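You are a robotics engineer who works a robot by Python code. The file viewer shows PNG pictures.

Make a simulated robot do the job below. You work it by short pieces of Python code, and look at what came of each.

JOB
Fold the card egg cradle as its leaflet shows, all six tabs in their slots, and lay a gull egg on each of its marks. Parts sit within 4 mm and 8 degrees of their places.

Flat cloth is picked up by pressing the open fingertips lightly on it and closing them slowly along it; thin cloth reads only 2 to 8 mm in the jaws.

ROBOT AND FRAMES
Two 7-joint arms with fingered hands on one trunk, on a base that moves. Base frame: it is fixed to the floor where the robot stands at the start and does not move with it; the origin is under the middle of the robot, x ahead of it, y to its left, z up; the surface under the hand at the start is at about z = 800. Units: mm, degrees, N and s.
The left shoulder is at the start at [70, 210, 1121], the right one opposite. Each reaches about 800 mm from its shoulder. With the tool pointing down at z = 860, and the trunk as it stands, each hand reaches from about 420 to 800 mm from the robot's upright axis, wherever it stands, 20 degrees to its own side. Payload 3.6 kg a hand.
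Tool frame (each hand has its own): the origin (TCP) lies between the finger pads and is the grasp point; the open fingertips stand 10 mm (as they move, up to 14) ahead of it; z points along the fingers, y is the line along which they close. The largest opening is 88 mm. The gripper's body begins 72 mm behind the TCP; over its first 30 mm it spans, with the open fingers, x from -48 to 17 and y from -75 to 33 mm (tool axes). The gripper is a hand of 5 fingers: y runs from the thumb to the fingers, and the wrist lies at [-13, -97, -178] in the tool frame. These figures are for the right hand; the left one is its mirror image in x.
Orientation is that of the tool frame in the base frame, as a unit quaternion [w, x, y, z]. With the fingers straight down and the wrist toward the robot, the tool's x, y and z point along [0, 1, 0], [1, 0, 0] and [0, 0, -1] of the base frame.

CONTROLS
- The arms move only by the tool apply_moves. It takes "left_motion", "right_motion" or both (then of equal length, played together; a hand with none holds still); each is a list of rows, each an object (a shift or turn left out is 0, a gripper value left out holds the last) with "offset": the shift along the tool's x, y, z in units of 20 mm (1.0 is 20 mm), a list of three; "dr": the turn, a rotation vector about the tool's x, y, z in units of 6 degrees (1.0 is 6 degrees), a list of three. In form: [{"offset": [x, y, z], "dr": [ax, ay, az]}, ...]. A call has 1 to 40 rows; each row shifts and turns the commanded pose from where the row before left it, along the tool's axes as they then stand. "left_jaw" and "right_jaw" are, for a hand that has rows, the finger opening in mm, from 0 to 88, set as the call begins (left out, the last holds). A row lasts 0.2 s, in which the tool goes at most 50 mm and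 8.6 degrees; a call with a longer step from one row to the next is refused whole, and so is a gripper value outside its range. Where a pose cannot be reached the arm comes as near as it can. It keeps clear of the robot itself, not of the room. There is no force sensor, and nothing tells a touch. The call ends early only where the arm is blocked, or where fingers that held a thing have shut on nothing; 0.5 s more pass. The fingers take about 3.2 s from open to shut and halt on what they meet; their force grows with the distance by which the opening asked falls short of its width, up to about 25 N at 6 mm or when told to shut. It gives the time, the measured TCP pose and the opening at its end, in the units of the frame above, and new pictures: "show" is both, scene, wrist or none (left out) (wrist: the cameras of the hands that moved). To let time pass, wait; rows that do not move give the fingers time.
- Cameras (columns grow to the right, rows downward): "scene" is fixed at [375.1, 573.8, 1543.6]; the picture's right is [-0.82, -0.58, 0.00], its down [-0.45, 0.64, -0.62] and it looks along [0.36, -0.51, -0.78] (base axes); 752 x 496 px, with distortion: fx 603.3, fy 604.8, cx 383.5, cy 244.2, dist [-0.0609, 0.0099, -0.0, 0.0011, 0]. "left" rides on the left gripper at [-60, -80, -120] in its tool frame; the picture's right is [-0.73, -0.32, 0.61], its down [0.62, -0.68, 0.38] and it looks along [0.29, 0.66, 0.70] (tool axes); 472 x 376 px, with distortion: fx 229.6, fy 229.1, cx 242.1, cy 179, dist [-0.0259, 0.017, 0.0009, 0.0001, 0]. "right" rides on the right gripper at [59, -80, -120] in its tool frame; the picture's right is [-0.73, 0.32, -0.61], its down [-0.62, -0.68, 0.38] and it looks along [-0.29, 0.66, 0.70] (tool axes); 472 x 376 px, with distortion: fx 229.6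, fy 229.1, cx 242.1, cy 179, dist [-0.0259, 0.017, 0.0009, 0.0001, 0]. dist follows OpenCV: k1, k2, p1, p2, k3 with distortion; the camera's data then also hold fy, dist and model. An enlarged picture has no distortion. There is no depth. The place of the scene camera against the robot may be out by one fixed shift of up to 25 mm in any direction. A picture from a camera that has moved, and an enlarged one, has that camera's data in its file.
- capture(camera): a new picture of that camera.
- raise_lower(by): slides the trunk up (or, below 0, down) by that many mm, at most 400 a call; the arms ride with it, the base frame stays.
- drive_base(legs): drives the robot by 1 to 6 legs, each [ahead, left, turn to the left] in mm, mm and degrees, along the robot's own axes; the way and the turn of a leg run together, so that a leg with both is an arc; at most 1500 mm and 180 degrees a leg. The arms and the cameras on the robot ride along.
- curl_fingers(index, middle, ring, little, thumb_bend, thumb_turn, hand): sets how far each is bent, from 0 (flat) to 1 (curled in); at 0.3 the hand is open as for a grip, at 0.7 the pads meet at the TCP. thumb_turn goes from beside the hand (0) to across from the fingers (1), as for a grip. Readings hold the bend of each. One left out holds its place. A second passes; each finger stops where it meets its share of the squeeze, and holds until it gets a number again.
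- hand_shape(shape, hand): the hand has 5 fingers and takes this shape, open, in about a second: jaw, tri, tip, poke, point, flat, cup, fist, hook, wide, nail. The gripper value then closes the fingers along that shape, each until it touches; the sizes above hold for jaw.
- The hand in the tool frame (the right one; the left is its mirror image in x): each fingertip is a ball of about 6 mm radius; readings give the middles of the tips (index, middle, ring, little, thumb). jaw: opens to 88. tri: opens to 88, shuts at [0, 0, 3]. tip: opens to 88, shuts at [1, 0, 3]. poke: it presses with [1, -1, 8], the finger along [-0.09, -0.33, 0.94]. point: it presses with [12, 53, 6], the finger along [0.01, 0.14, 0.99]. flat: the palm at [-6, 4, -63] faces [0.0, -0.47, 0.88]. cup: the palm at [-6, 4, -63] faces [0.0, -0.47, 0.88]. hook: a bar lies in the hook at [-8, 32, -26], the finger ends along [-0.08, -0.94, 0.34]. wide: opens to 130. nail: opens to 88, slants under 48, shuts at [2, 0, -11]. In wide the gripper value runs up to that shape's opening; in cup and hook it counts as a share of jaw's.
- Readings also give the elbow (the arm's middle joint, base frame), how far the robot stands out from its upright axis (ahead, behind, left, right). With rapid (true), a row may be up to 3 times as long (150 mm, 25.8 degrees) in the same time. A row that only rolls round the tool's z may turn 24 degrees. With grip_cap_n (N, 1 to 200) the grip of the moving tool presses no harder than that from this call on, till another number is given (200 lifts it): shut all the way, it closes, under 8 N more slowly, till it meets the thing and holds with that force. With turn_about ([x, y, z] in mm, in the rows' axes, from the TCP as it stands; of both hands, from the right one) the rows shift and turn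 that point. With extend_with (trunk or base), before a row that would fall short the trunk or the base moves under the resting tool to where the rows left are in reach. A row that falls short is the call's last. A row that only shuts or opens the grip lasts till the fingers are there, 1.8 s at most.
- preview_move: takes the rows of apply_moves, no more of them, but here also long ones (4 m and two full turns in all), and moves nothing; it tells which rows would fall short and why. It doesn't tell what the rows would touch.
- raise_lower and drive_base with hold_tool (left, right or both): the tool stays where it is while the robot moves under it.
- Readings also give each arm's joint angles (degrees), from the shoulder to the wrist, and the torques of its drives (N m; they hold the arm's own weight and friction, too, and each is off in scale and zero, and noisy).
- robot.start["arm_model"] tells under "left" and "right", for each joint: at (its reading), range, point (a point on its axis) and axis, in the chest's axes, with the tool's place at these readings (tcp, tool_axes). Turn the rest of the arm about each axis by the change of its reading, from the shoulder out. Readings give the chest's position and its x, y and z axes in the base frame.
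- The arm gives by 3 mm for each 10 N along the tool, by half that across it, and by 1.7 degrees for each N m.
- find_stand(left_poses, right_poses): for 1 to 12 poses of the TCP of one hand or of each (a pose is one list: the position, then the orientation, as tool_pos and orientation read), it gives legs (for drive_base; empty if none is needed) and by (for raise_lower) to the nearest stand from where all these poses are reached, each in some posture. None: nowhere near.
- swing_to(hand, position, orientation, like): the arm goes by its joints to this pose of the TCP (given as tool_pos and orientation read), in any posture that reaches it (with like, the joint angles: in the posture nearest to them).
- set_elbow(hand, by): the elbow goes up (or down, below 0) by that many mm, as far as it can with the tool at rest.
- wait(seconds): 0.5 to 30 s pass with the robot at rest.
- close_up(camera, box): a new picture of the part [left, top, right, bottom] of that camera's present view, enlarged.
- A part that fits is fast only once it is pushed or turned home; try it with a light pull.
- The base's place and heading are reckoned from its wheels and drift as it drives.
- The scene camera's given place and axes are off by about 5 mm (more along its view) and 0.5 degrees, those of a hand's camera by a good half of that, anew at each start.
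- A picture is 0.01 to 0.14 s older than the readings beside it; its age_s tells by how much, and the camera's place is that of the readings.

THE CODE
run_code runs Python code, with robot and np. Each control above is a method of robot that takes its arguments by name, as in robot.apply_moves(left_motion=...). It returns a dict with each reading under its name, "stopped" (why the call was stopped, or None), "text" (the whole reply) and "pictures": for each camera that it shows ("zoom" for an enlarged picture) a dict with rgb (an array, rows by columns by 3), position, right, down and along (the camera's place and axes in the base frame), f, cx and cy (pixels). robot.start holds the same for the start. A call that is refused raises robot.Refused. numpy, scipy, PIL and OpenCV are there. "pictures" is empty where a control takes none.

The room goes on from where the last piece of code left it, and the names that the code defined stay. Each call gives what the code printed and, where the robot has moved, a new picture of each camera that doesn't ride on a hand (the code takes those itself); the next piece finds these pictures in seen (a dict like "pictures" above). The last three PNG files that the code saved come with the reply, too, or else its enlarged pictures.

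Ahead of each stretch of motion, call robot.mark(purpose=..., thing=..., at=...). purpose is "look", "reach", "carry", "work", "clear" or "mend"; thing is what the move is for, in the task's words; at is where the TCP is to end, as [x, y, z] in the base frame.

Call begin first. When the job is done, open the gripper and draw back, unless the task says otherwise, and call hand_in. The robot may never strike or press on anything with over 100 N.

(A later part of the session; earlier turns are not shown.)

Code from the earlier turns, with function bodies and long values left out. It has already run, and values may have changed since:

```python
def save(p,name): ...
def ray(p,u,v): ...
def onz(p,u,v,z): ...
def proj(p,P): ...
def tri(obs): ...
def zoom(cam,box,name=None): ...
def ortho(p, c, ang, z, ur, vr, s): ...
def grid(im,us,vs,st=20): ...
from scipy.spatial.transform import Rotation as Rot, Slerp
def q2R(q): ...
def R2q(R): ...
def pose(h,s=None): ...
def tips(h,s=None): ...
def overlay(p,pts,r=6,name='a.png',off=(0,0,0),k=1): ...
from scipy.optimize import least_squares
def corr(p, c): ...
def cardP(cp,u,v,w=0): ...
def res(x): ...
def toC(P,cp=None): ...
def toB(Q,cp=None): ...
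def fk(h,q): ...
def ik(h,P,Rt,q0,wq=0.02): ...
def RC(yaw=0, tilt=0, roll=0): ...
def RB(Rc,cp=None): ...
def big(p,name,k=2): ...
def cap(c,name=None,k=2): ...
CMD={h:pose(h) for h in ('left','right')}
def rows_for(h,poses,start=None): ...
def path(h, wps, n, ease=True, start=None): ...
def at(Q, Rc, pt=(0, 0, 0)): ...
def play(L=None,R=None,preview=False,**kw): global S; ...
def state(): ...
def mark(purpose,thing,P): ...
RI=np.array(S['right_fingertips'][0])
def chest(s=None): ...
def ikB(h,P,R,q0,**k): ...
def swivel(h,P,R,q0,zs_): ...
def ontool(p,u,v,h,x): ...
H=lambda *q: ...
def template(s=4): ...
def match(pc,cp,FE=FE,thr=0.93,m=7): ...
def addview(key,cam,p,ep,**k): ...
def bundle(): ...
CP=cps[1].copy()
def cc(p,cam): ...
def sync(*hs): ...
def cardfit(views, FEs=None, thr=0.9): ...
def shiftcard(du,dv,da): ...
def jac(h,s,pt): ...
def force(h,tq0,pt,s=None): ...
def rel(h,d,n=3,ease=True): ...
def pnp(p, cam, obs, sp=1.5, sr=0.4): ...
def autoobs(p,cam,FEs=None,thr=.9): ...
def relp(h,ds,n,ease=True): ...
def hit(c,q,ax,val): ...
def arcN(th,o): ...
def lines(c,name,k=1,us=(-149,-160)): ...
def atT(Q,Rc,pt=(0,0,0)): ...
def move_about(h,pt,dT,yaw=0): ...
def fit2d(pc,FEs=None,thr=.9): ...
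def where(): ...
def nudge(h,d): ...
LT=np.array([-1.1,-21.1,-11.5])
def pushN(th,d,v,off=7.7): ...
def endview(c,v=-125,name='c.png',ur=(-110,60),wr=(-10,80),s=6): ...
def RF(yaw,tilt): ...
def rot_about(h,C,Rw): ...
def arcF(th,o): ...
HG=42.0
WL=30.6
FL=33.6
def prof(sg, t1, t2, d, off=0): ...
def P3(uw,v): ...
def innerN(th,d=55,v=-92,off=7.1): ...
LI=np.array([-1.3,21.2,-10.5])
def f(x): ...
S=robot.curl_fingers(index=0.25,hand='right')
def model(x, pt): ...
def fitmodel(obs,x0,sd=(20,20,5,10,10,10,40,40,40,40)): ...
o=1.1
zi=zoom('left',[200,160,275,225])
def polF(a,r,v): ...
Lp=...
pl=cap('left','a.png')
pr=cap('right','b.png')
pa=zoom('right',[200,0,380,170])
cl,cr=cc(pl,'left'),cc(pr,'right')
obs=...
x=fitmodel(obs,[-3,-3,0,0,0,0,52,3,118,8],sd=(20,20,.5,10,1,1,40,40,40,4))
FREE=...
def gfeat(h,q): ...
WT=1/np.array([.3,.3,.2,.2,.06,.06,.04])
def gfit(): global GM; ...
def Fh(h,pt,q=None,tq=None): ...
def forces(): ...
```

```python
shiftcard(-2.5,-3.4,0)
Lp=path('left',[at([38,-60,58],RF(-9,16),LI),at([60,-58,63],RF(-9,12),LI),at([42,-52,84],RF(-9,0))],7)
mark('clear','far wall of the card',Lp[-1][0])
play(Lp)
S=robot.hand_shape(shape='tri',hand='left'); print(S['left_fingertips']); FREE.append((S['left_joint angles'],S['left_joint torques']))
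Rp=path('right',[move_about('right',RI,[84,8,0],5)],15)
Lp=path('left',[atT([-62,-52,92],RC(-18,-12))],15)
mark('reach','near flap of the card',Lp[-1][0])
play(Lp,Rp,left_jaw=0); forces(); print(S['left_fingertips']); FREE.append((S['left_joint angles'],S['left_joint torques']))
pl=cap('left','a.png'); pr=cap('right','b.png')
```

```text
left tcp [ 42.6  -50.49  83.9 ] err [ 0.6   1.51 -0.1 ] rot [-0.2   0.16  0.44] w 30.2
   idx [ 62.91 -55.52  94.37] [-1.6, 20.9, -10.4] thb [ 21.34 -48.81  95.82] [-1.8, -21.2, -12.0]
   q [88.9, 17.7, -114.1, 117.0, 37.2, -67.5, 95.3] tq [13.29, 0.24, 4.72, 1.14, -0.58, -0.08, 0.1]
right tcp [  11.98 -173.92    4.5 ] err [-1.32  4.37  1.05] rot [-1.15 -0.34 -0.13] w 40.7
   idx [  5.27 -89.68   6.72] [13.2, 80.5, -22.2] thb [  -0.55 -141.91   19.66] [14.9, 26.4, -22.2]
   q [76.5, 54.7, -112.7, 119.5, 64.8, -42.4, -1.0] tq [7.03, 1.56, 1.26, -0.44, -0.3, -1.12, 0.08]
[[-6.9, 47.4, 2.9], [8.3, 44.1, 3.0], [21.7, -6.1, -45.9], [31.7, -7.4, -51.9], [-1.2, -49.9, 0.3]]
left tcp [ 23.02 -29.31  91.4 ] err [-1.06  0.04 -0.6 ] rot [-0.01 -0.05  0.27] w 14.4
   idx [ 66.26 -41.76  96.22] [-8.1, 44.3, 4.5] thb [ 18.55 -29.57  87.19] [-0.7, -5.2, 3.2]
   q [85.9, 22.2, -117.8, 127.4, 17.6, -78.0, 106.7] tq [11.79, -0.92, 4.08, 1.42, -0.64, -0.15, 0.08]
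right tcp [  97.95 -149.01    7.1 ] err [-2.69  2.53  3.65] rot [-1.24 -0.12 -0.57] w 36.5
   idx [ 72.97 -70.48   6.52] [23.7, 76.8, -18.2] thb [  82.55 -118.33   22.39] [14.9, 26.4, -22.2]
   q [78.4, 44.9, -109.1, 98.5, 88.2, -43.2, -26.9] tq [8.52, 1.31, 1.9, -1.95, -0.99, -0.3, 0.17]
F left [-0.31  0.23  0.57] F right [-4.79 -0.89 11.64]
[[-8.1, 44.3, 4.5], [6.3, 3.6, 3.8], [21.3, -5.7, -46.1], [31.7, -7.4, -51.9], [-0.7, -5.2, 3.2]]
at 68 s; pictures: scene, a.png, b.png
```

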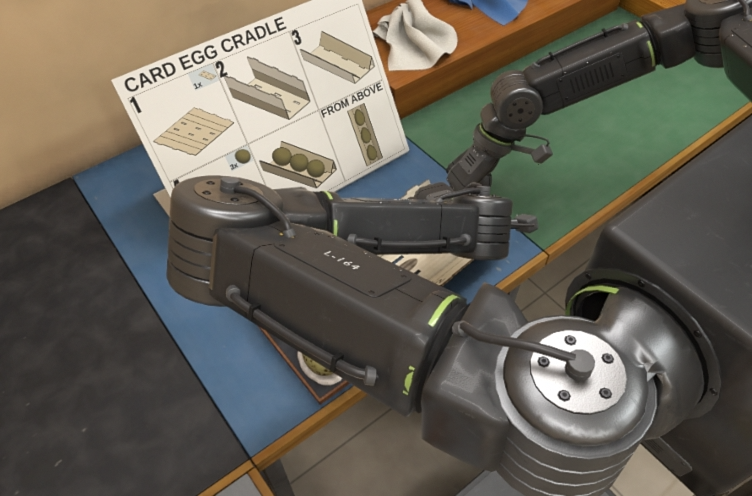

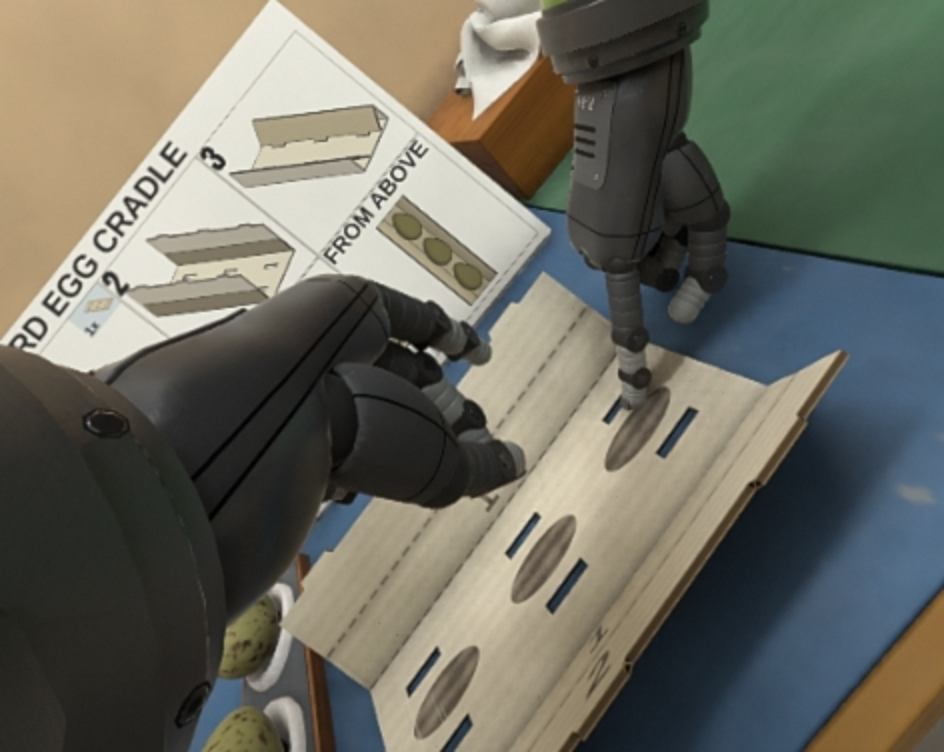

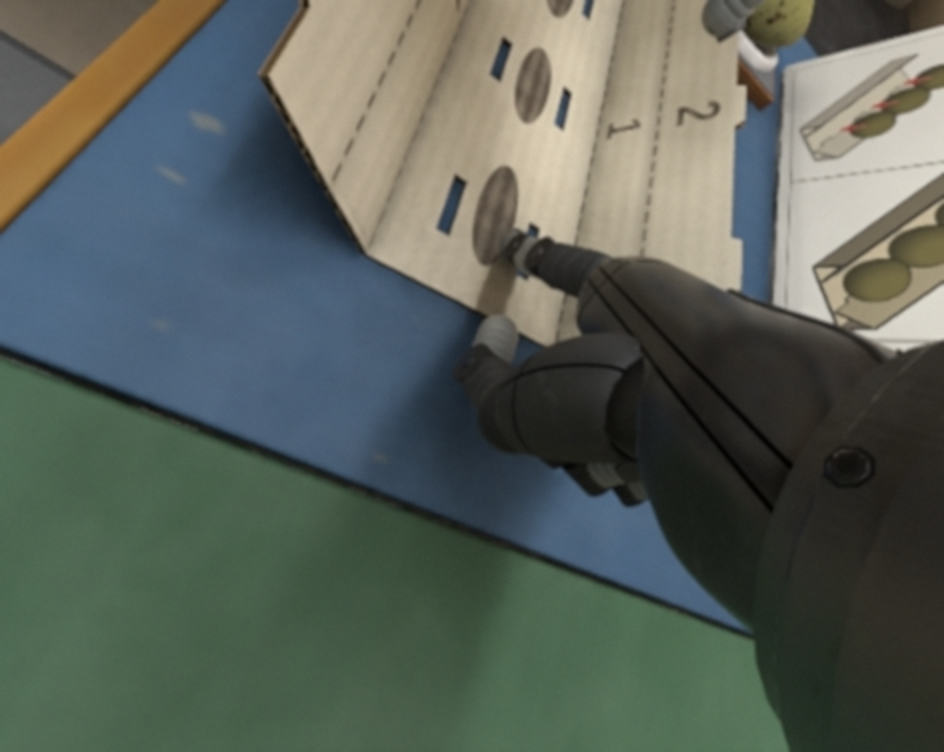

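```python
print(S['text'][:500])
cl,cr=cc(pl,'left'),cc(pr,'right')
a=onz(cl,*H(447,694),CP[2]); b=onz(cl,*H(544,559),CP[2]); c3=onz(cl,*H(638,429),CP[2]); CP[:2]=b[:2]; CP[3]=np.degrees(np.arctan2(*(a-c3)[[1,0]]))-90
pb=zoom('left',[190,170,400,376]); mkL,xL=pnp(pb,'left',autoobs(pb,'left'))
pa=zoom('right',[190,0,330,150]); mkR,xR=pnp(pa,'right',autoobs(pa,'right'))
shiftcard(*(xL[6:]+xR[6:])/2); where()
mkL,xL=pnp(pb,'left',autoobs(pb,'left')); mkR,xR=pnp(pa,'right',autoobs(pa,'right'))
state()
zz=zoom('right',[120,0,300,180]); endview(mkR(zz),ur=(-100,20),s=8)
zi=zoom('left',[170,130,280,260]); big(zi,'a.png')
```

```text
time: 67.4
left_tool_pos: [613.8, 65.7, 891.0]
left_orientation: [0.093, 0.884, 0.456, 0.048]
left_gripper_width: 14.4
left_shape: tri
left_bend: [0.35, 0.71, 0.95, 0.97, 0.74, 1.0]
left_fingertips: [[-8.1, 44.3, 4.5], [6.3, 3.6, 3.8], [21.3, -5.7, -46.1], [31.7, -7.4, -51.9], [-0.7, -5.2, 3.2]]
left_joint angles: [85.9, 22.2, -117.8, 127.4, 17.6, -78.0, 106.7]
left_joint torques: [11.79, -0.92, 4.08, 1.42, -0.64, -0.15, 0.08]
left_elbow: [657.2, 385.5, 1155.5]
right_tool_pos: [619.5, -75.4, 806
left cam [ 0.19  0.13  0.14 -0.03  0.08 -0.04] card [ 0.21  0.56 -0.34] n 5 max 0.2
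right cam [-0.26  0.12  0.39 -0.14 -0.04 -0.08] card [ 0.32  1.12 -0.24] n 4 max 0.5
card in table frame [-39.06 -13.21   0.  ] 4.707410991247416
left cam [ 0.18  0.15  0.15 -0.04  0.08 -0.03] card [-0.05 -0.24 -0.06] n 5 max 0.2
right cam [-0.25  0.11  0.4  -0.14 -0.04 -0.08] card [0.06 0.29 0.05] n 4 max 0.6
left tcp [-27.04 -36.43  91.4 ] err [-1.    0.35 -0.6 ] rot [-0.01 -0.05  0.27] w 14.4
   idx [ 10.55 -61.17  96.22] [-8.1, 44.3, 4.5] thb [-31.38 -35.34  87.19] [-0.7, -5.2, 3.2]
   q [85.9, 22.2, -117.8, 127.4, 17.6, -78.0, 106.7] tq [11.79, -0.92, 4.08, 1.42, -0.64, -0.15, 0.08]
right tcp [   8.93 -172.98    7.1 ] err [-1.82  3.21  3.65] rot [-1.24 -0.12 -0.57] w 36.5
   idx [  8.42 -90.58   6.52] [23.7, 76.8, -18.2] thb [   3.35 -139.12   22.39] [14.9, 26.4, -22.2]
   q [78.4, 44.9, -109.1, 98.5, 88.2, -43.2, -26.9] tq [8.52, 1.31, 1.9, -1.95, -0.99, -0.3, 0.17]
at 68 s; pictures: c.png, a.png
```

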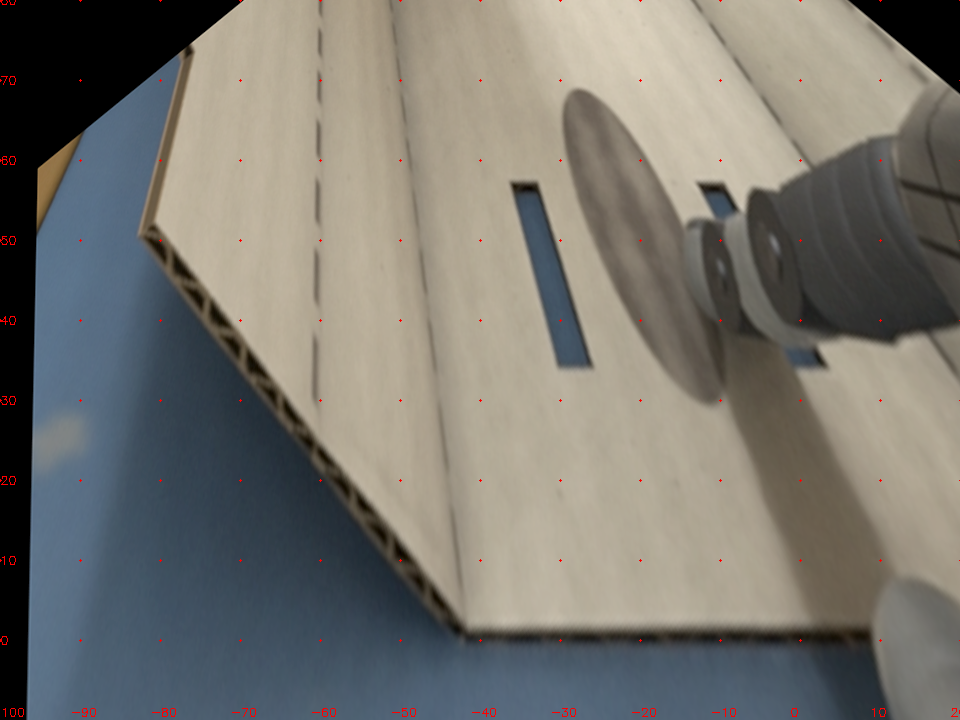

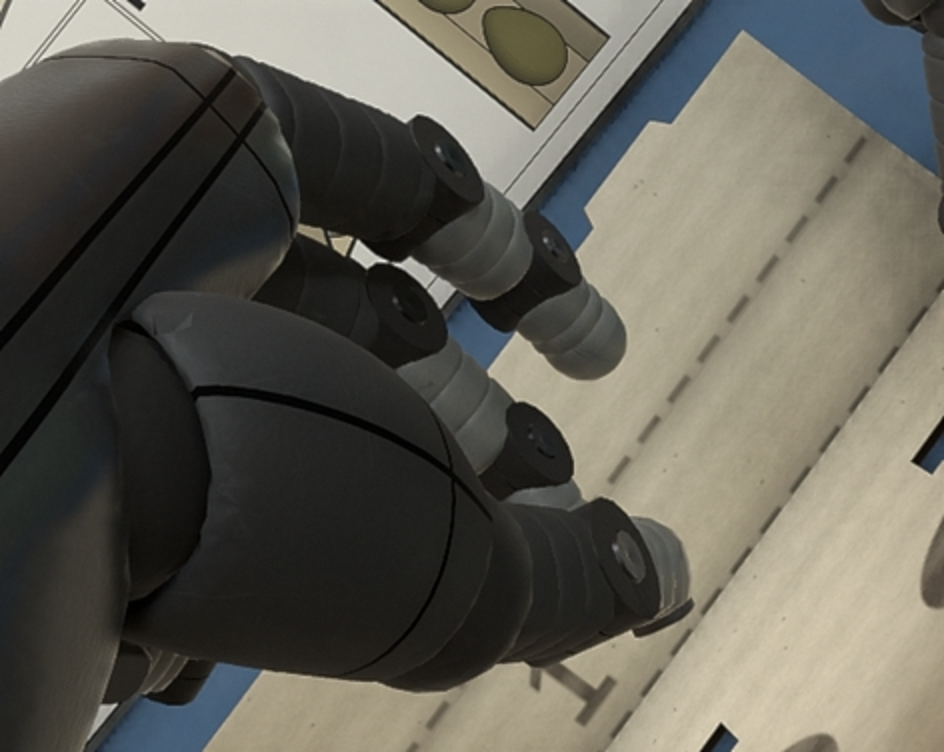

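```python
NP=np.array([2.8,-0.8,8.2]); Rn=RC(-16,-8,-12); v0=-52
def E(sg,t1,t2,ov=0,d=FL,dirn=None):
    e=prof(sg,t1,t2,d); c=np.array([sg*HG,.9]); k=(c-e)/np.linalg.norm(c-e) if dirn is None else np.array(dirn)
    return P3(e+ov*k,v0)
for e in (E(-1,51,2),E(-1,90,10),E(-1,90,90)):
    print(swivel('left',*at(e,Rn,NP),S['left_joint angles'],[360,300,240]))
nudge('left',[-.3,.6,-.4])
Lp=path('left',[at(E(-1,58,2,-14),Rn,NP),at(E(-1,51,2,-5),Rn,NP)],7)
C=tips('right')[0]; P,R=rot_about('right',C,Rot.from_euler('z',6,degrees=True).as_matrix()); P=P+toB([-19,0,0])-toB([0,0,0])
Rp=path('right',[(P,R)],7)
play(Lp,Rp,preview=True)
mark('reach','near flap of the card',Lp[-1][0])
play(Lp,Rp); forces(); print(S['left_fingertips'])
pl=cap('left','a.png'); pr=cap('right','b.png'); zi=zoom('left',[200,170,310,270]); big(zi,'c.png')
```

```text
[(360, array([  87.,   15., -127.,  130.,   14.,  -77.,  131.])), (300, array([  74.,   23., -115.,  130.,   10.,  -81.,  116.])), (240, array([  58.,   27., -101.,  130.,    6.,  -83.,  101.]))]
[(360, array([  86.,   21., -121.,  125.,   17.,  -70.,  121.])), (300, array([  72.,   27., -108.,  125.,   15.,  -74.,  107.])), (240, array([ 57.,  29., -92., 125.,  11., -77.,  92.]))]
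[(360, array([  87.,   19., -127.,  117.,   14.,  -63.,  125.])), (300, array([  73.,   26., -112.,  117.,   13.,  -66.,  109.])), (240, array([ 57.,  29., -95., 117.,  10., -69.,  93.]))]
every row is in reach
left fingertips at the last pose, as now bent (base frame): [[575.0, 43.0, 866.0], [560.0, 66.0, 859.0], [558.0, 95.0, 904.0], [562.0, 105.0, 907.0], [550.0, 63.0, 860.0]]
right fingertips at the last pose, as now bent (base frame): [[621.0, 6.0, 799.0], [621.0, -72.0, 850.0], [632.0, -78.0, 855.0], [642.0, -81.0, 859.0], [609.0, -41.0, 816.0]]
left tcp [-84.7  -52.63  65.3 ] err [0.53 0.25 1.21] rot [-0.24 -0.02  0.22] w 0.0
   idx [-80.85 -60.53  64.35] [-6.0, 5.7, 3.1] thb [-86.19 -53.7   62.66] [-0.9, -1.5, 2.7]
   q [82.1, 18.1, -122.4, 131.0, 12.5, -80.2, 124.9] tq [10.97, -0.13, 3.88, 2.25, -0.64, -0.16, 0.03]
right tcp [   2.06 -173.88    8.1 ] err [1.38 1.6  4.65] rot [-1.66 -0.09  0.7 ] w 37.9
   idx [  4.97 -93.07   8.04] [13.4, 77.6, -18.4] thb [  -6.41 -140.69   23.54] [14.9, 26.4, -22.2]
   q [78.3, 45.5, -108.9, 99.4, 89.7, -43.9, -32.4] tq [6.21, 1.07, -0.39, 1.37, -0.4, -1.44, -0.11]
F left [ 0.33 -0.38 -0.42] F right [ 3.24  1.11 10.48]
[[-6.0, 5.7, 3.1], [6.9, 2.7, 2.5], [21.5, -6.4, -49.5], [29.8, -6.7, -54.3], [-0.9, -1.5, 2.7]]
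at 70 s; pictures: scene, a.png, b.png, c.png
```

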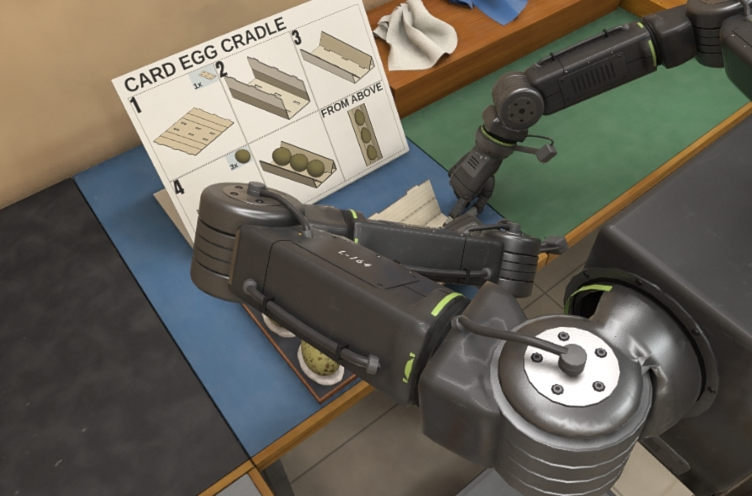

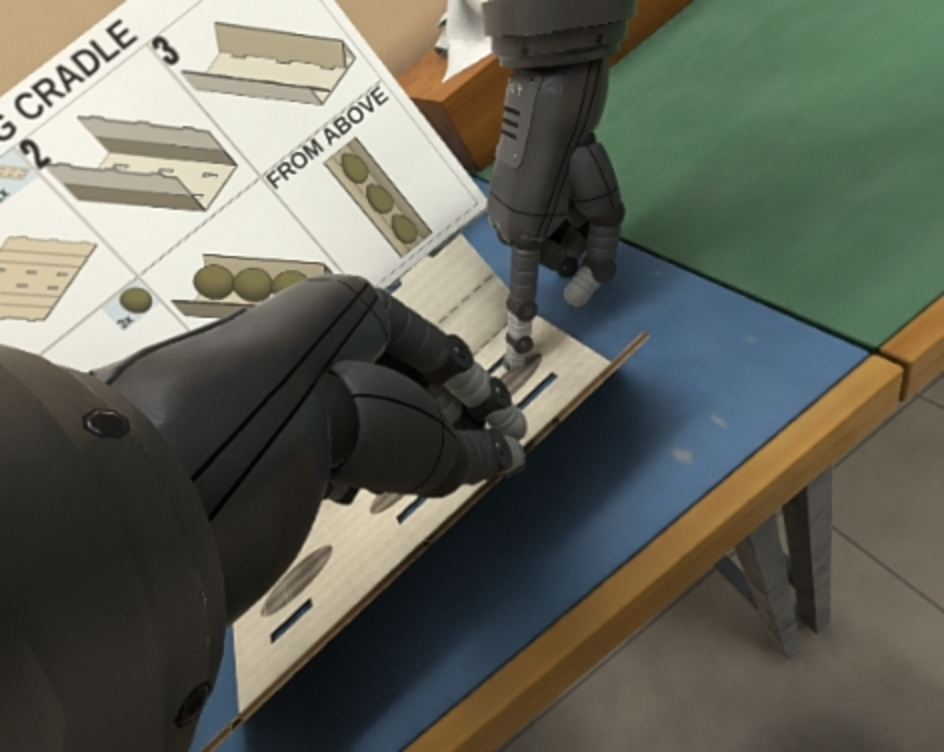

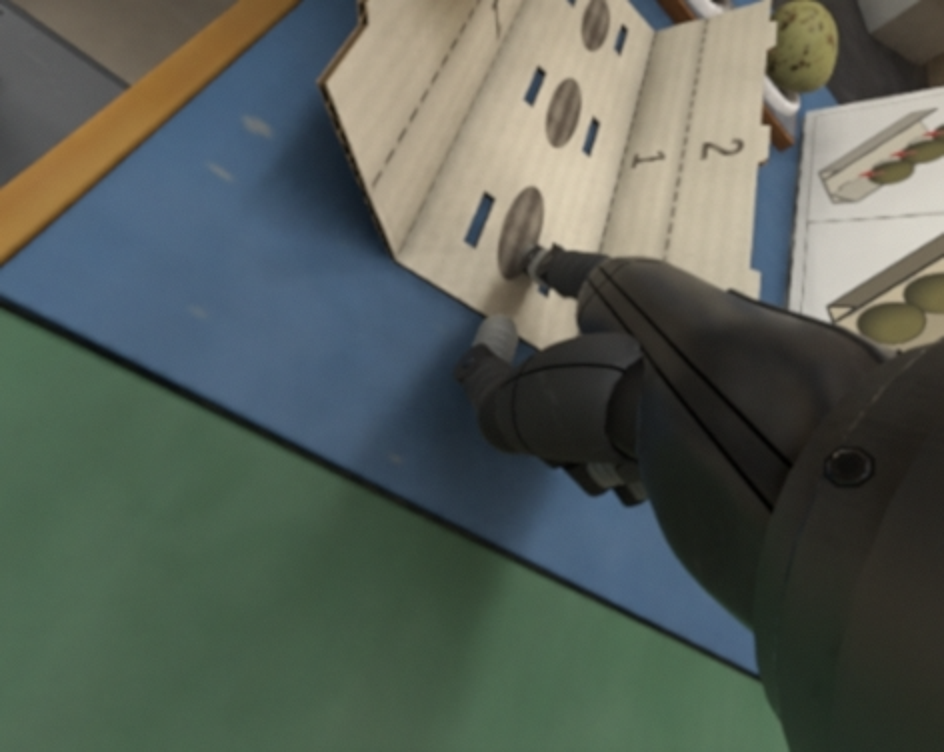

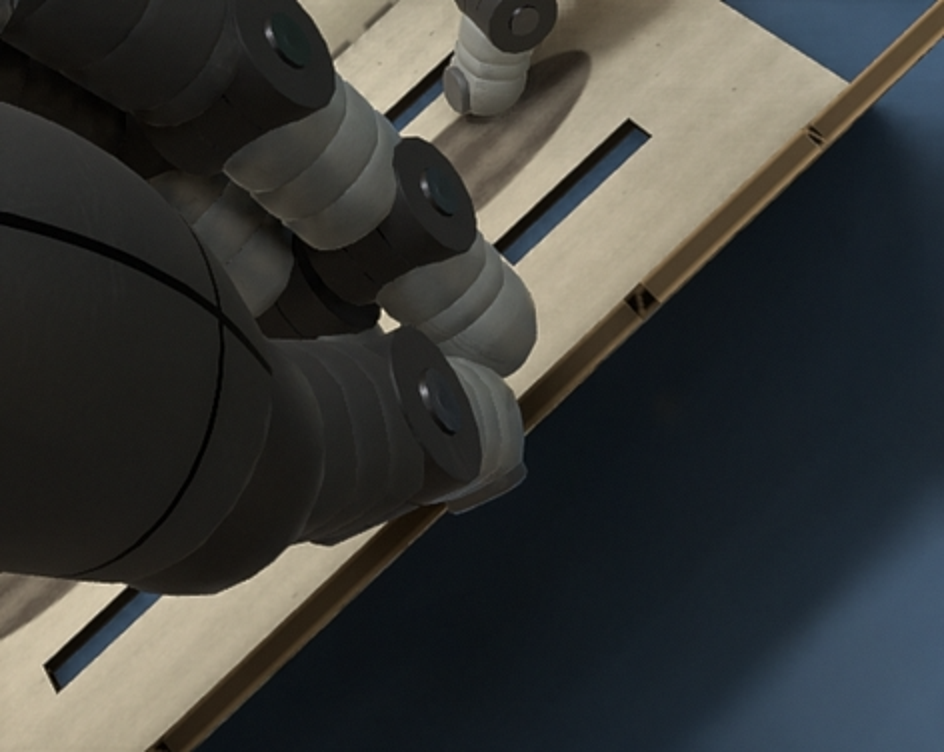

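```python
FREE.append((S['left_joint angles'],S['left_joint torques'])); gfit()
pa=zoom('right',[200,0,340,150]); mkR,xR=pnp(pa,'right',autoobs(pa,'right'))
if np.abs(xR[6:8]).max()>1.0: shiftcard(*xR[6:])
NP=np.array([3,0.9,8.5])
Lp=[at(E(-1,*a),Rn,NP) for a in ((51,2,-2),(51,2,1.5),(54,4,3),(60,6,3.5),(68,7,4),(76,8,5),(83,10,6.5),(88,15,8))]
Lp+=[at(E(-1,*a,dirn=(0,-1)),Rn,NP) for a in ((90,25,8),(90,35,7.5),(90,45,6.5),(90,52,6))]
mark('work','near flap of the card',Lp[-1][0])
play(Lp); forces(); print(S['left_fingertips'])
def look(ur=(-100,20),box=[150,0,340,170]):
    global mkR,xR,pa,zz
    pa=zoom('right',[200,0,340,150]); ob=autoobs(pa,'right')
    if len(ob)>=2: mkR,xR=pnp(pa,'right',ob)
    else: print('few features',len(ob)); mkR=lambda p:cc(p,'right'); xR=np.zeros(9)
    zz=zoom('right',box); big(zz,'b.png'); endview(mkR(zz),ur=ur,s=8)
look(); big(zoom('left',[190,150,350,290]),'a.png')
```

```text
[23.4   8.92  6.88  0.47  1.08 -0.32 -0.57  0.25 -0.09 -0.    0.04] [0.42 0.38 0.16 0.18 0.03 0.03 0.03]
right cam [ 0.29 -0.14 -0.46  0.04  0.06  0.01] card [ 0.13 -0.88 -0.04] n 5 max 0.3
left tcp [-15.65 -51.83  56.5 ] err [2.25 0.7  1.59] rot [-0.08 -0.08  0.3 ] w 0.0
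   idx [-15.7  -61.57  54.67] [-8.7, 2.4, 4.1] thb [-11.84 -52.43  60.86] [-0.3, 4.4, -3.8]
   q [85.2, 21.1, -122.3, 120.5, 15.1, -66.1, 120.8] tq [12.9, 0.09, 4.39, 1.32, -0.53, -0.06, 0.02]
right tcp [   1.41 -172.8     7.2 ] err [0.73 2.69 3.75] rot [-1.55 -0.13  0.59] w 38.5
   idx [  4.91 -90.79   6.87] [12.9, 78.9, -18.6] thb [  -7.12 -139.59   22.58] [14.9, 26.4, -22.2]
   q [78.3, 45.5, -109.0, 99.5, 89.7, -43.9, -32.5] tq [6.36, 0.1, 0.1, 0.92, -0.25, -1.22, -0.06]
F left [-0.   -0.17 -0.16] F right [ 2.49 -0.08 10.62]
[[-8.7, 2.4, 4.1], [9.4, -4.0, -2.4], [20.9, -5.4, -51.9], [30.4, -5.7, -56.7], [-0.3, 4.4, -3.8]]
right cam [ 0.21 -0.1  -0.33  0.13  0.1   0.05] card [ 0.06 -0.76 -0.31] n 2 max 0.1
at 74 s; pictures: scene, b.png, c.png, a.png
```

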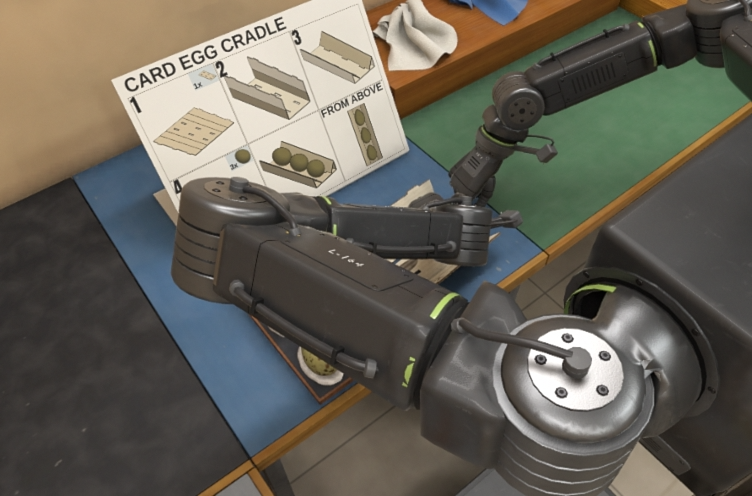

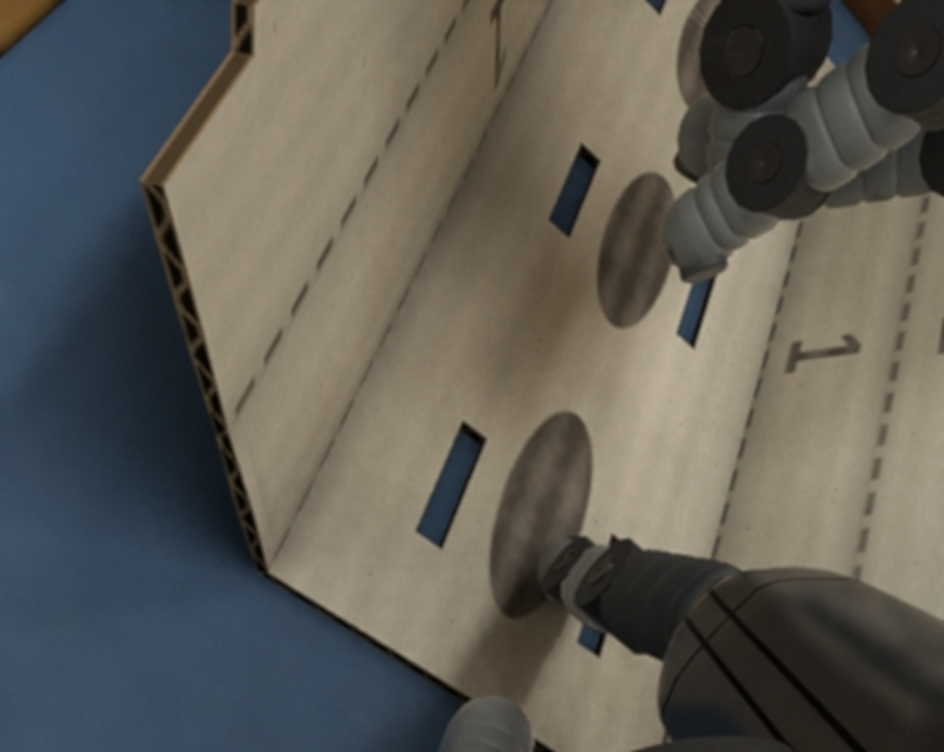

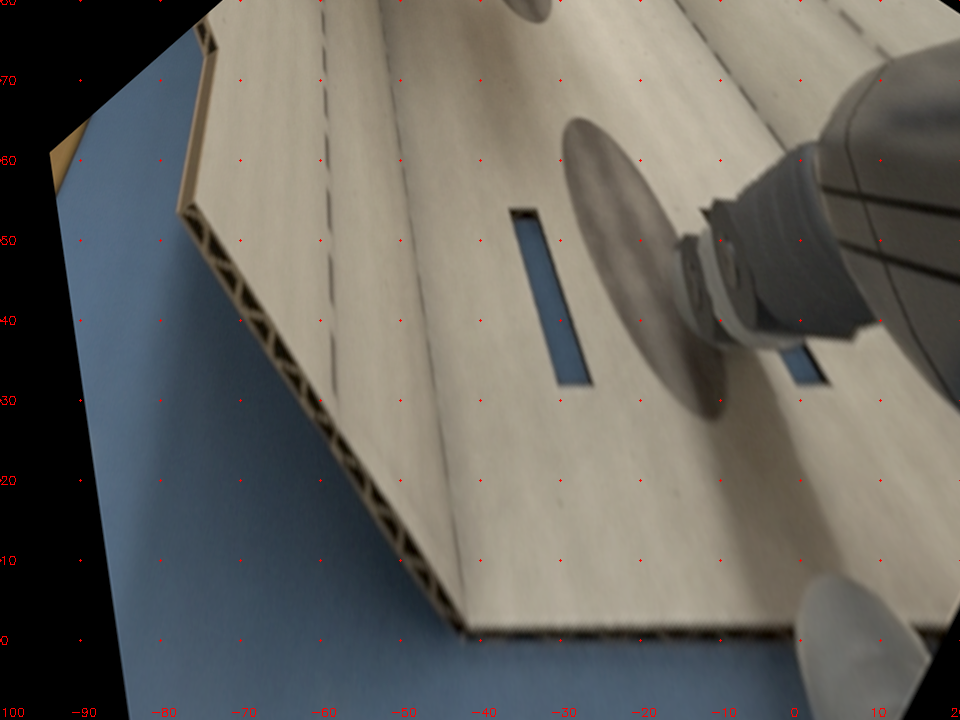

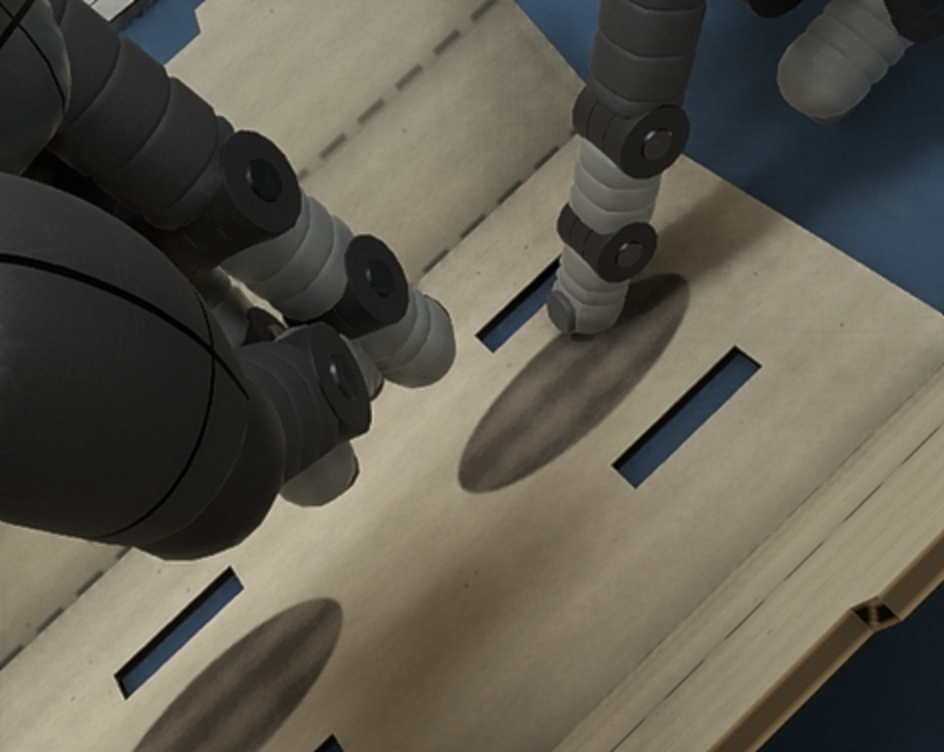

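```python
FREE.append((S['left_joint angles'],S['left_joint torques']))
nudge('left',[1.3,.5,1.3]); v0=-47
def RP(tilt,yaw=-12,roll=-12): return Rot.from_euler('y',tilt,degrees=True).as_matrix()@RC(yaw,0,roll)
PP=np.array([0,0,3.])
for t,e in ((-10,E(-1,56,1,d=15)),(25,E(-1,50,50,d=15)),(55,E(-1,46,76,d=15)),(65,E(-1,46,86,d=15))): print(t,swivel('left',*at(e,RP(t),PP),S['left_joint angles'],[400,350,300]))
Lp=path('left',[at([-42,-49,68],RP(-8,-15),PP),at([-74,v0,68],RP(-8,-14),PP),at([-71,v0,40],RP(-8),PP)],10)
play(Lp,preview=True)
```

```text
-10 [(400, array([  95.,    3., -139.,  126.,   17.,  -77.,  148.])), (350, array([  85.,   13., -130.,  126.,   13.,  -81.,  134.])), (300, array([  74.,   20., -119.,  126.,    8.,  -83.,  121.]))]
25 [(400, array([  94.,   18., -126.,  112.,   61.,  -43.,  108.])), (350, array([  83.,   24., -113.,  112.,   59.,  -54.,  100.])), (300, array([  72.,   27., -100.,  112.,   56.,  -63.,   92.]))]
55 [(400, array([  95.,   11., -134.,   87.,  135.,  -41.,   49.])), (350, array([  84.,   18., -117.,   87.,  114.,  -52.,   60.])), (300, array([  72.,   22., -100.,   87.,  100.,  -64.,   64.]))]
65 [(400, array([  95.,    3., -145.,   76.,  164.,  -49.,   30.])), (350, array([  85.,   13., -123.,   76.,  134.,  -57.,   46.])), (300, array([  73.,   18., -104.,   76.,  114.,  -68.,   55.]))]
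every row is in reach
left fingertips at the last pose, as now bent (base frame): [[567.0, 55.0, 839.0], [567.0, 76.0, 841.0], [570.0, 97.0, 887.0], [573.0, 107.0, 889.0], [572.0, 64.0, 845.0]]
at 74 s; pictures: scene
```

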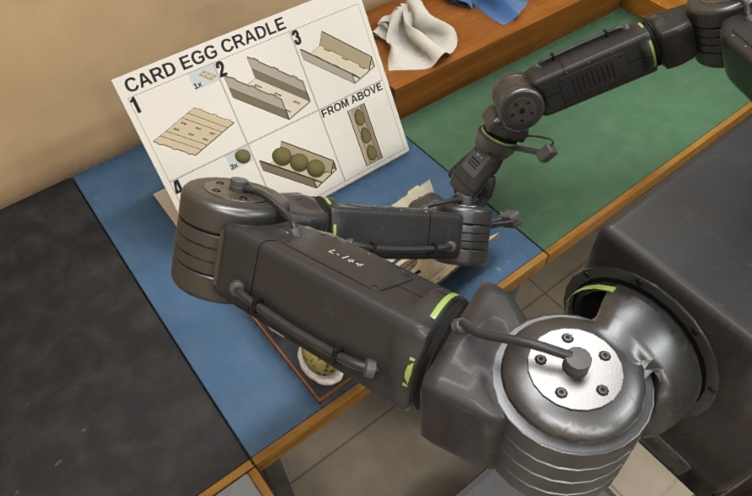

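```python
Lp=path('left',[at([-40,-49,69],RP(-8,-15),PP),at([-73,v0,69],RP(-8,-14),PP),at([-71,v0,40],RP(-8),PP)],12)
Rp=rel('right',[7,0,0],12)
mark('reach','near flap of the card',Lp[-1][0])
play(Lp,Rp,left_jaw=32); forces(); print(S['left_fingertips'])
pl=cap('left','a.png'); pr=cap('right','b.png')
```

```text
left tcp [-72.36 -45.91  42.5 ] err [-1.08  0.48 -0.42] rot [0.1  0.43 0.16] w 30.7
   idx [-52.49 -58.13  43.16] [-7.2, 21.9, 3.6] thb [-92.98 -42.08  37.1 ] [-0.2, -21.5, 2.6]
   q [83.2, 14.6, -126.6, 126.5, 14.1, -80.8, 130.2] tq [11.18, -0.23, 3.58, 1.71, -0.62, -0.16, 0.03]
right tcp [   7.25 -173.25    7.4 ] err [-0.44  2.23  3.95] rot [-1.65 -0.07 -0.03] w 37.9
   idx [  6.21 -91.34   6.84] [16.5, 78.2, -18.0] thb [  -1.58 -140.17   22.89] [14.9, 26.4, -22.2]
   q [78.0, 44.7, -108.4, 97.7, 91.2, -44.4, -34.5] tq [7.56, 0.49, 1.1, 0.01, -0.58, -0.69, -0.04]
F left [-0.49  0.57  1.16] F right [-0.32  0.01 10.4 ]
[[-7.2, 21.9, 3.6], [7.0, 21.7, 4.0], [20.9, -5.4, -46.3], [31.4, -5.8, -52.8], [-0.2, -21.5, 2.6]]
at 76 s; pictures: scene, a.png, b.png
```

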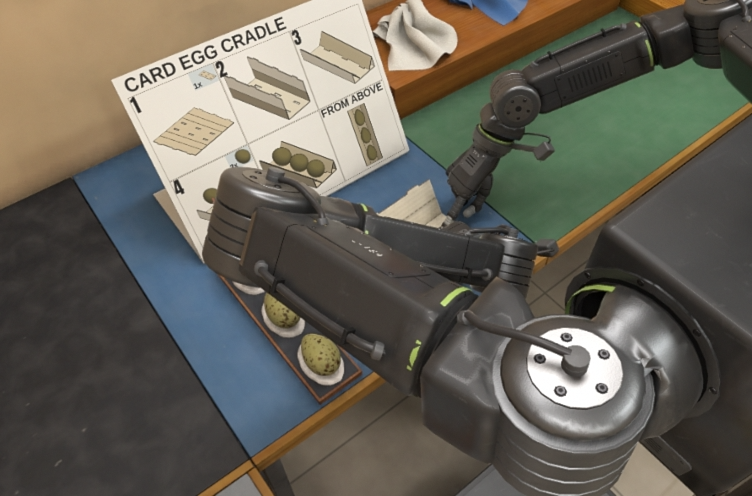

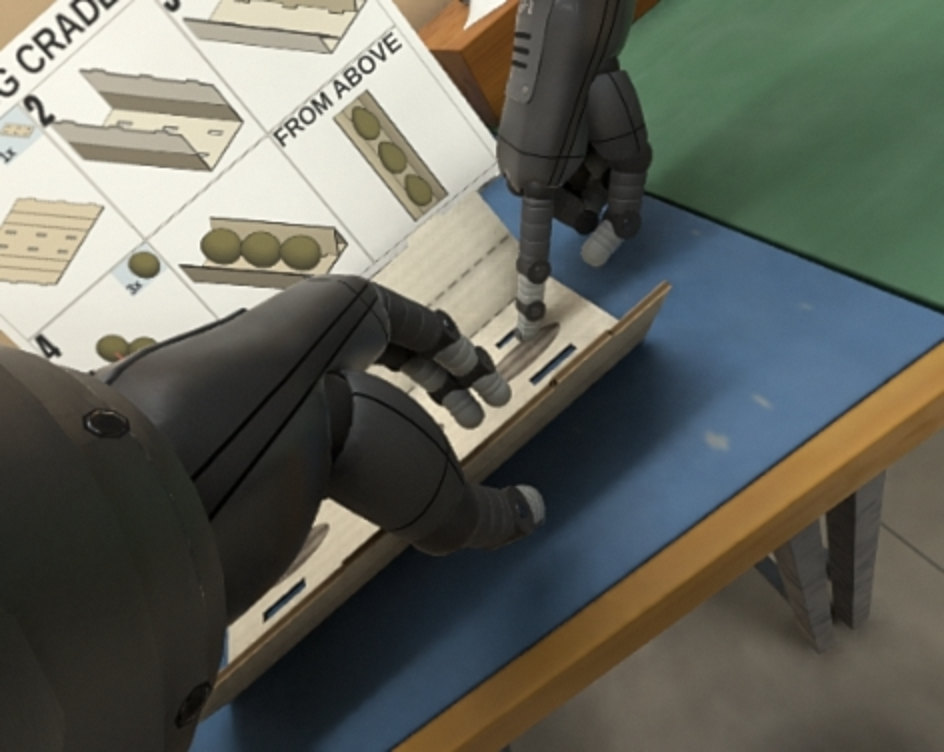

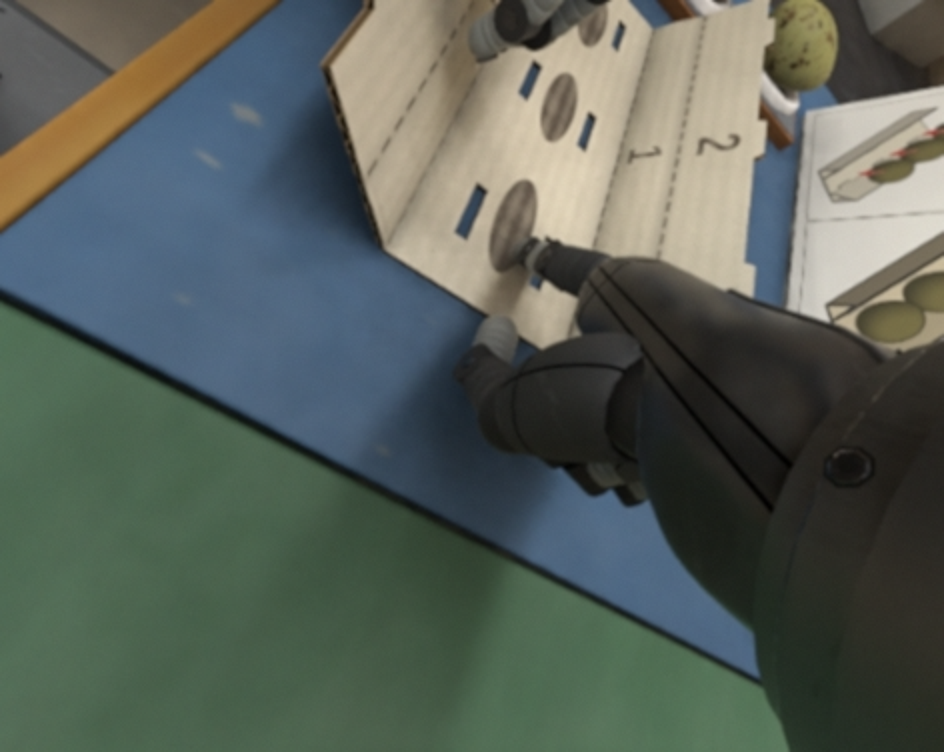

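```python
nudge('left',[-.7,.3,-.3])
Lp=path('left',[at(E(-1,59,4,d=14),RP(-8),PP)],3); Lp+=[Lp[-1]]*5
mark('reach','near flap of the card',Lp[-1][0])
play(Lp,left_jaw=0); forces(); print(S['left_fingertips'])
look(); big(zoom('left',[190,130,350,290]),'a.png')
```

```text
left tcp [-61.7  -47.35  42.9 ] err [ 2.7  -0.96  0.37] rot [-0.27 -0.06 -0.  ] w 1.3
   idx [-57.48 -55.1   41.57] [-6.2, 5.5, 3.3] thb [-68.48 -45.19  40.12] [1.0, -7.4, 1.6]
   q [83.3, 15.2, -126.2, 125.4, 14.0, -79.2, 129.8] tq [10.27, -1.02, 3.24, 3.35, -0.15, 0.32, 0.01]
right tcp [   7.44 -173.21    7.4 ] err [-0.24  2.28  3.95] rot [-1.65 -0.07 -0.03] w 37.9
   idx [  5.45 -91.49   7.85] [17.4, 77.6, -18.9] thb [  -1.38 -140.13   22.89] [14.9, 26.4, -22.2]
   q [78.0, 44.8, -108.4, 97.8, 91.2, -44.4, -34.5] tq [7.45, 0.76, 1.01, 0.04, -0.66, -0.61, 0.04]
F left [ 3.81 -0.5   0.39] F right [-0.93 -0.32 11.13]
[[-6.2, 5.5, 3.3], [7.3, 4.5, 2.0], [21.0, -6.9, -50.8], [29.5, -7.2, -57.2], [1.0, -7.4, 1.6]]
right cam [ 0.1  -0.02 -0.15  0.04  0.06  0.02] card [-0.76  0.5   0.05] n 5 max 0.2
at 79 s; pictures: scene, b.png, c.png, a.png
```

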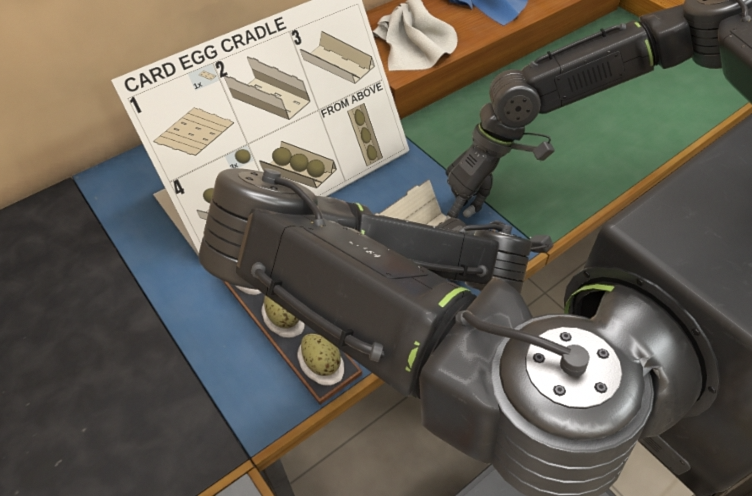

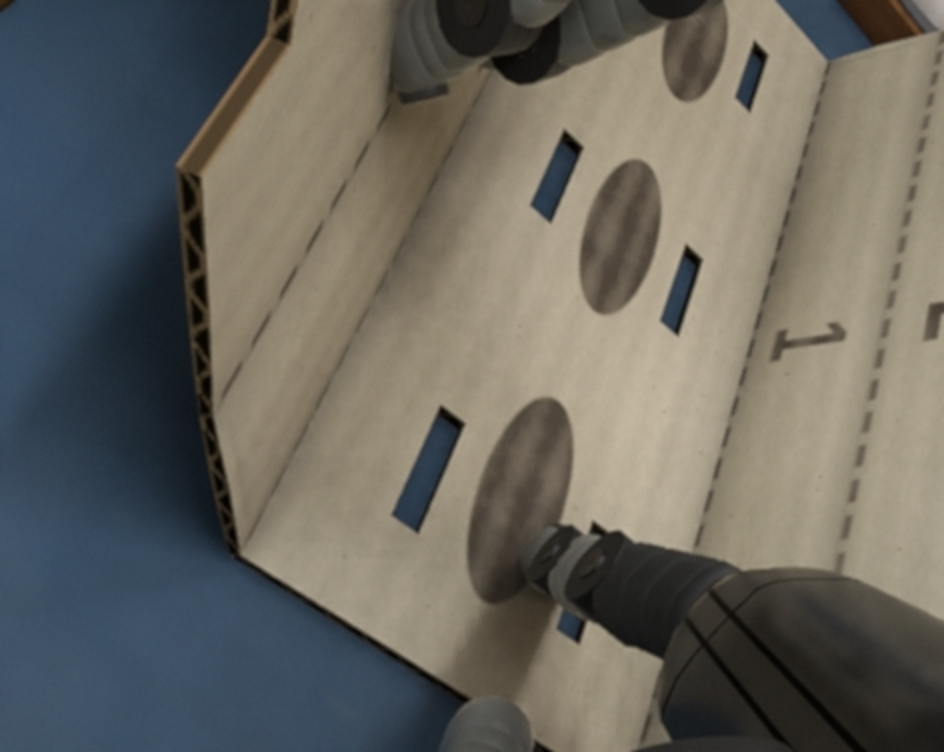

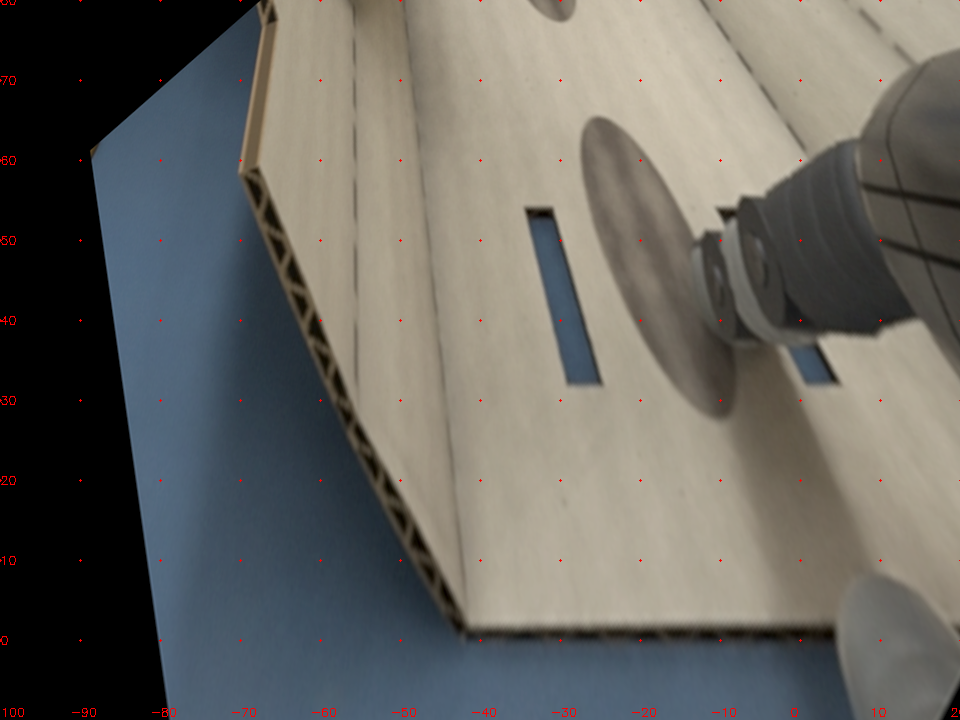

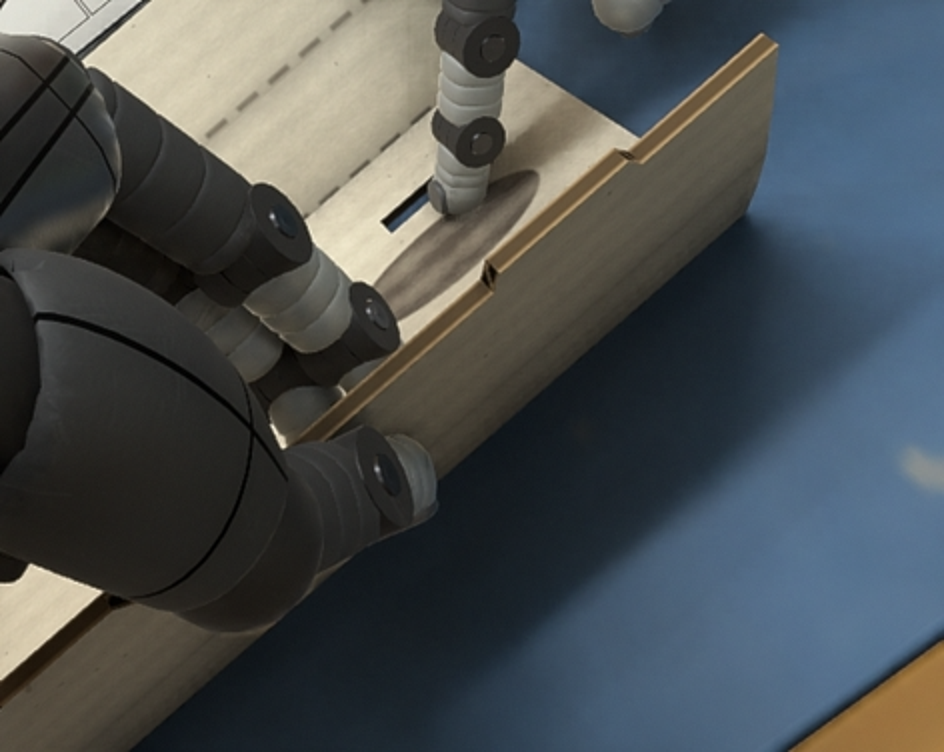

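```python
def rollN(tilt,t1,lag,b): return at(E(-1,t1,90+tilt-lag-t1,d=14.5)+b*np.array([-2.5,0,-2]),RP(tilt),PP)
Lp=[rollN(*a) for a in ((-4,60,16,.5),(3,59,19,.8),(11,57,22,1),(19,55,24,1),(27,53,25,1),(34,52,25,1),(38,51,25,1))]
mark('work','near flap of the card',Lp[-1][0])
play(Lp); forces(); print(S['left_fingertips'])
look(); big(zoom('left',[190,130,350,290]),'a.png')
```

```text
left tcp [-55.02 -46.08  40.5 ] err [3.57 0.31 1.46] rot [-0.72  0.11 -0.  ] w 1.9
   idx [-53.01 -53.82  36.54] [-6.2, 5.5, 3.3] thb [-61.75 -43.93  43.4 ] [1.0, -7.4, 1.6]
   q [90.2, 19.8, -121.1, 103.2, 85.0, -43.2, 86.1] tq [10.03, -1.64, 3.35, 3.29, 0.94, 0.03, -0.11]
right tcp [   7.14 -172.76    7.3 ] err [-0.55  2.72  3.85] rot [-1.38  0.09 -0.16] w 37.9
   idx [  4.82 -91.     6.19] [17.6, 77.9, -17.7] thb [  -1.67 -139.64   22.69] [14.9, 26.4, -22.2]
   q [78.0, 44.7, -108.4, 97.8, 91.2, -44.4, -34.7] tq [7.56, 0.93, 1.46, -0.31, -0.83, -0.57, 0.01]
F left [ 7.37 -0.53  1.38] F right [-1.61  0.25 10.98]
[[-6.2, 5.5, 3.3], [7.3, 4.5, 2.0], [21.4, -4.2, -55.1], [31.2, -4.9, -59.1], [1.0, -7.4, 1.6]]
few features 1
at 81 s; pictures: scene, b.png, c.png, a.png
```

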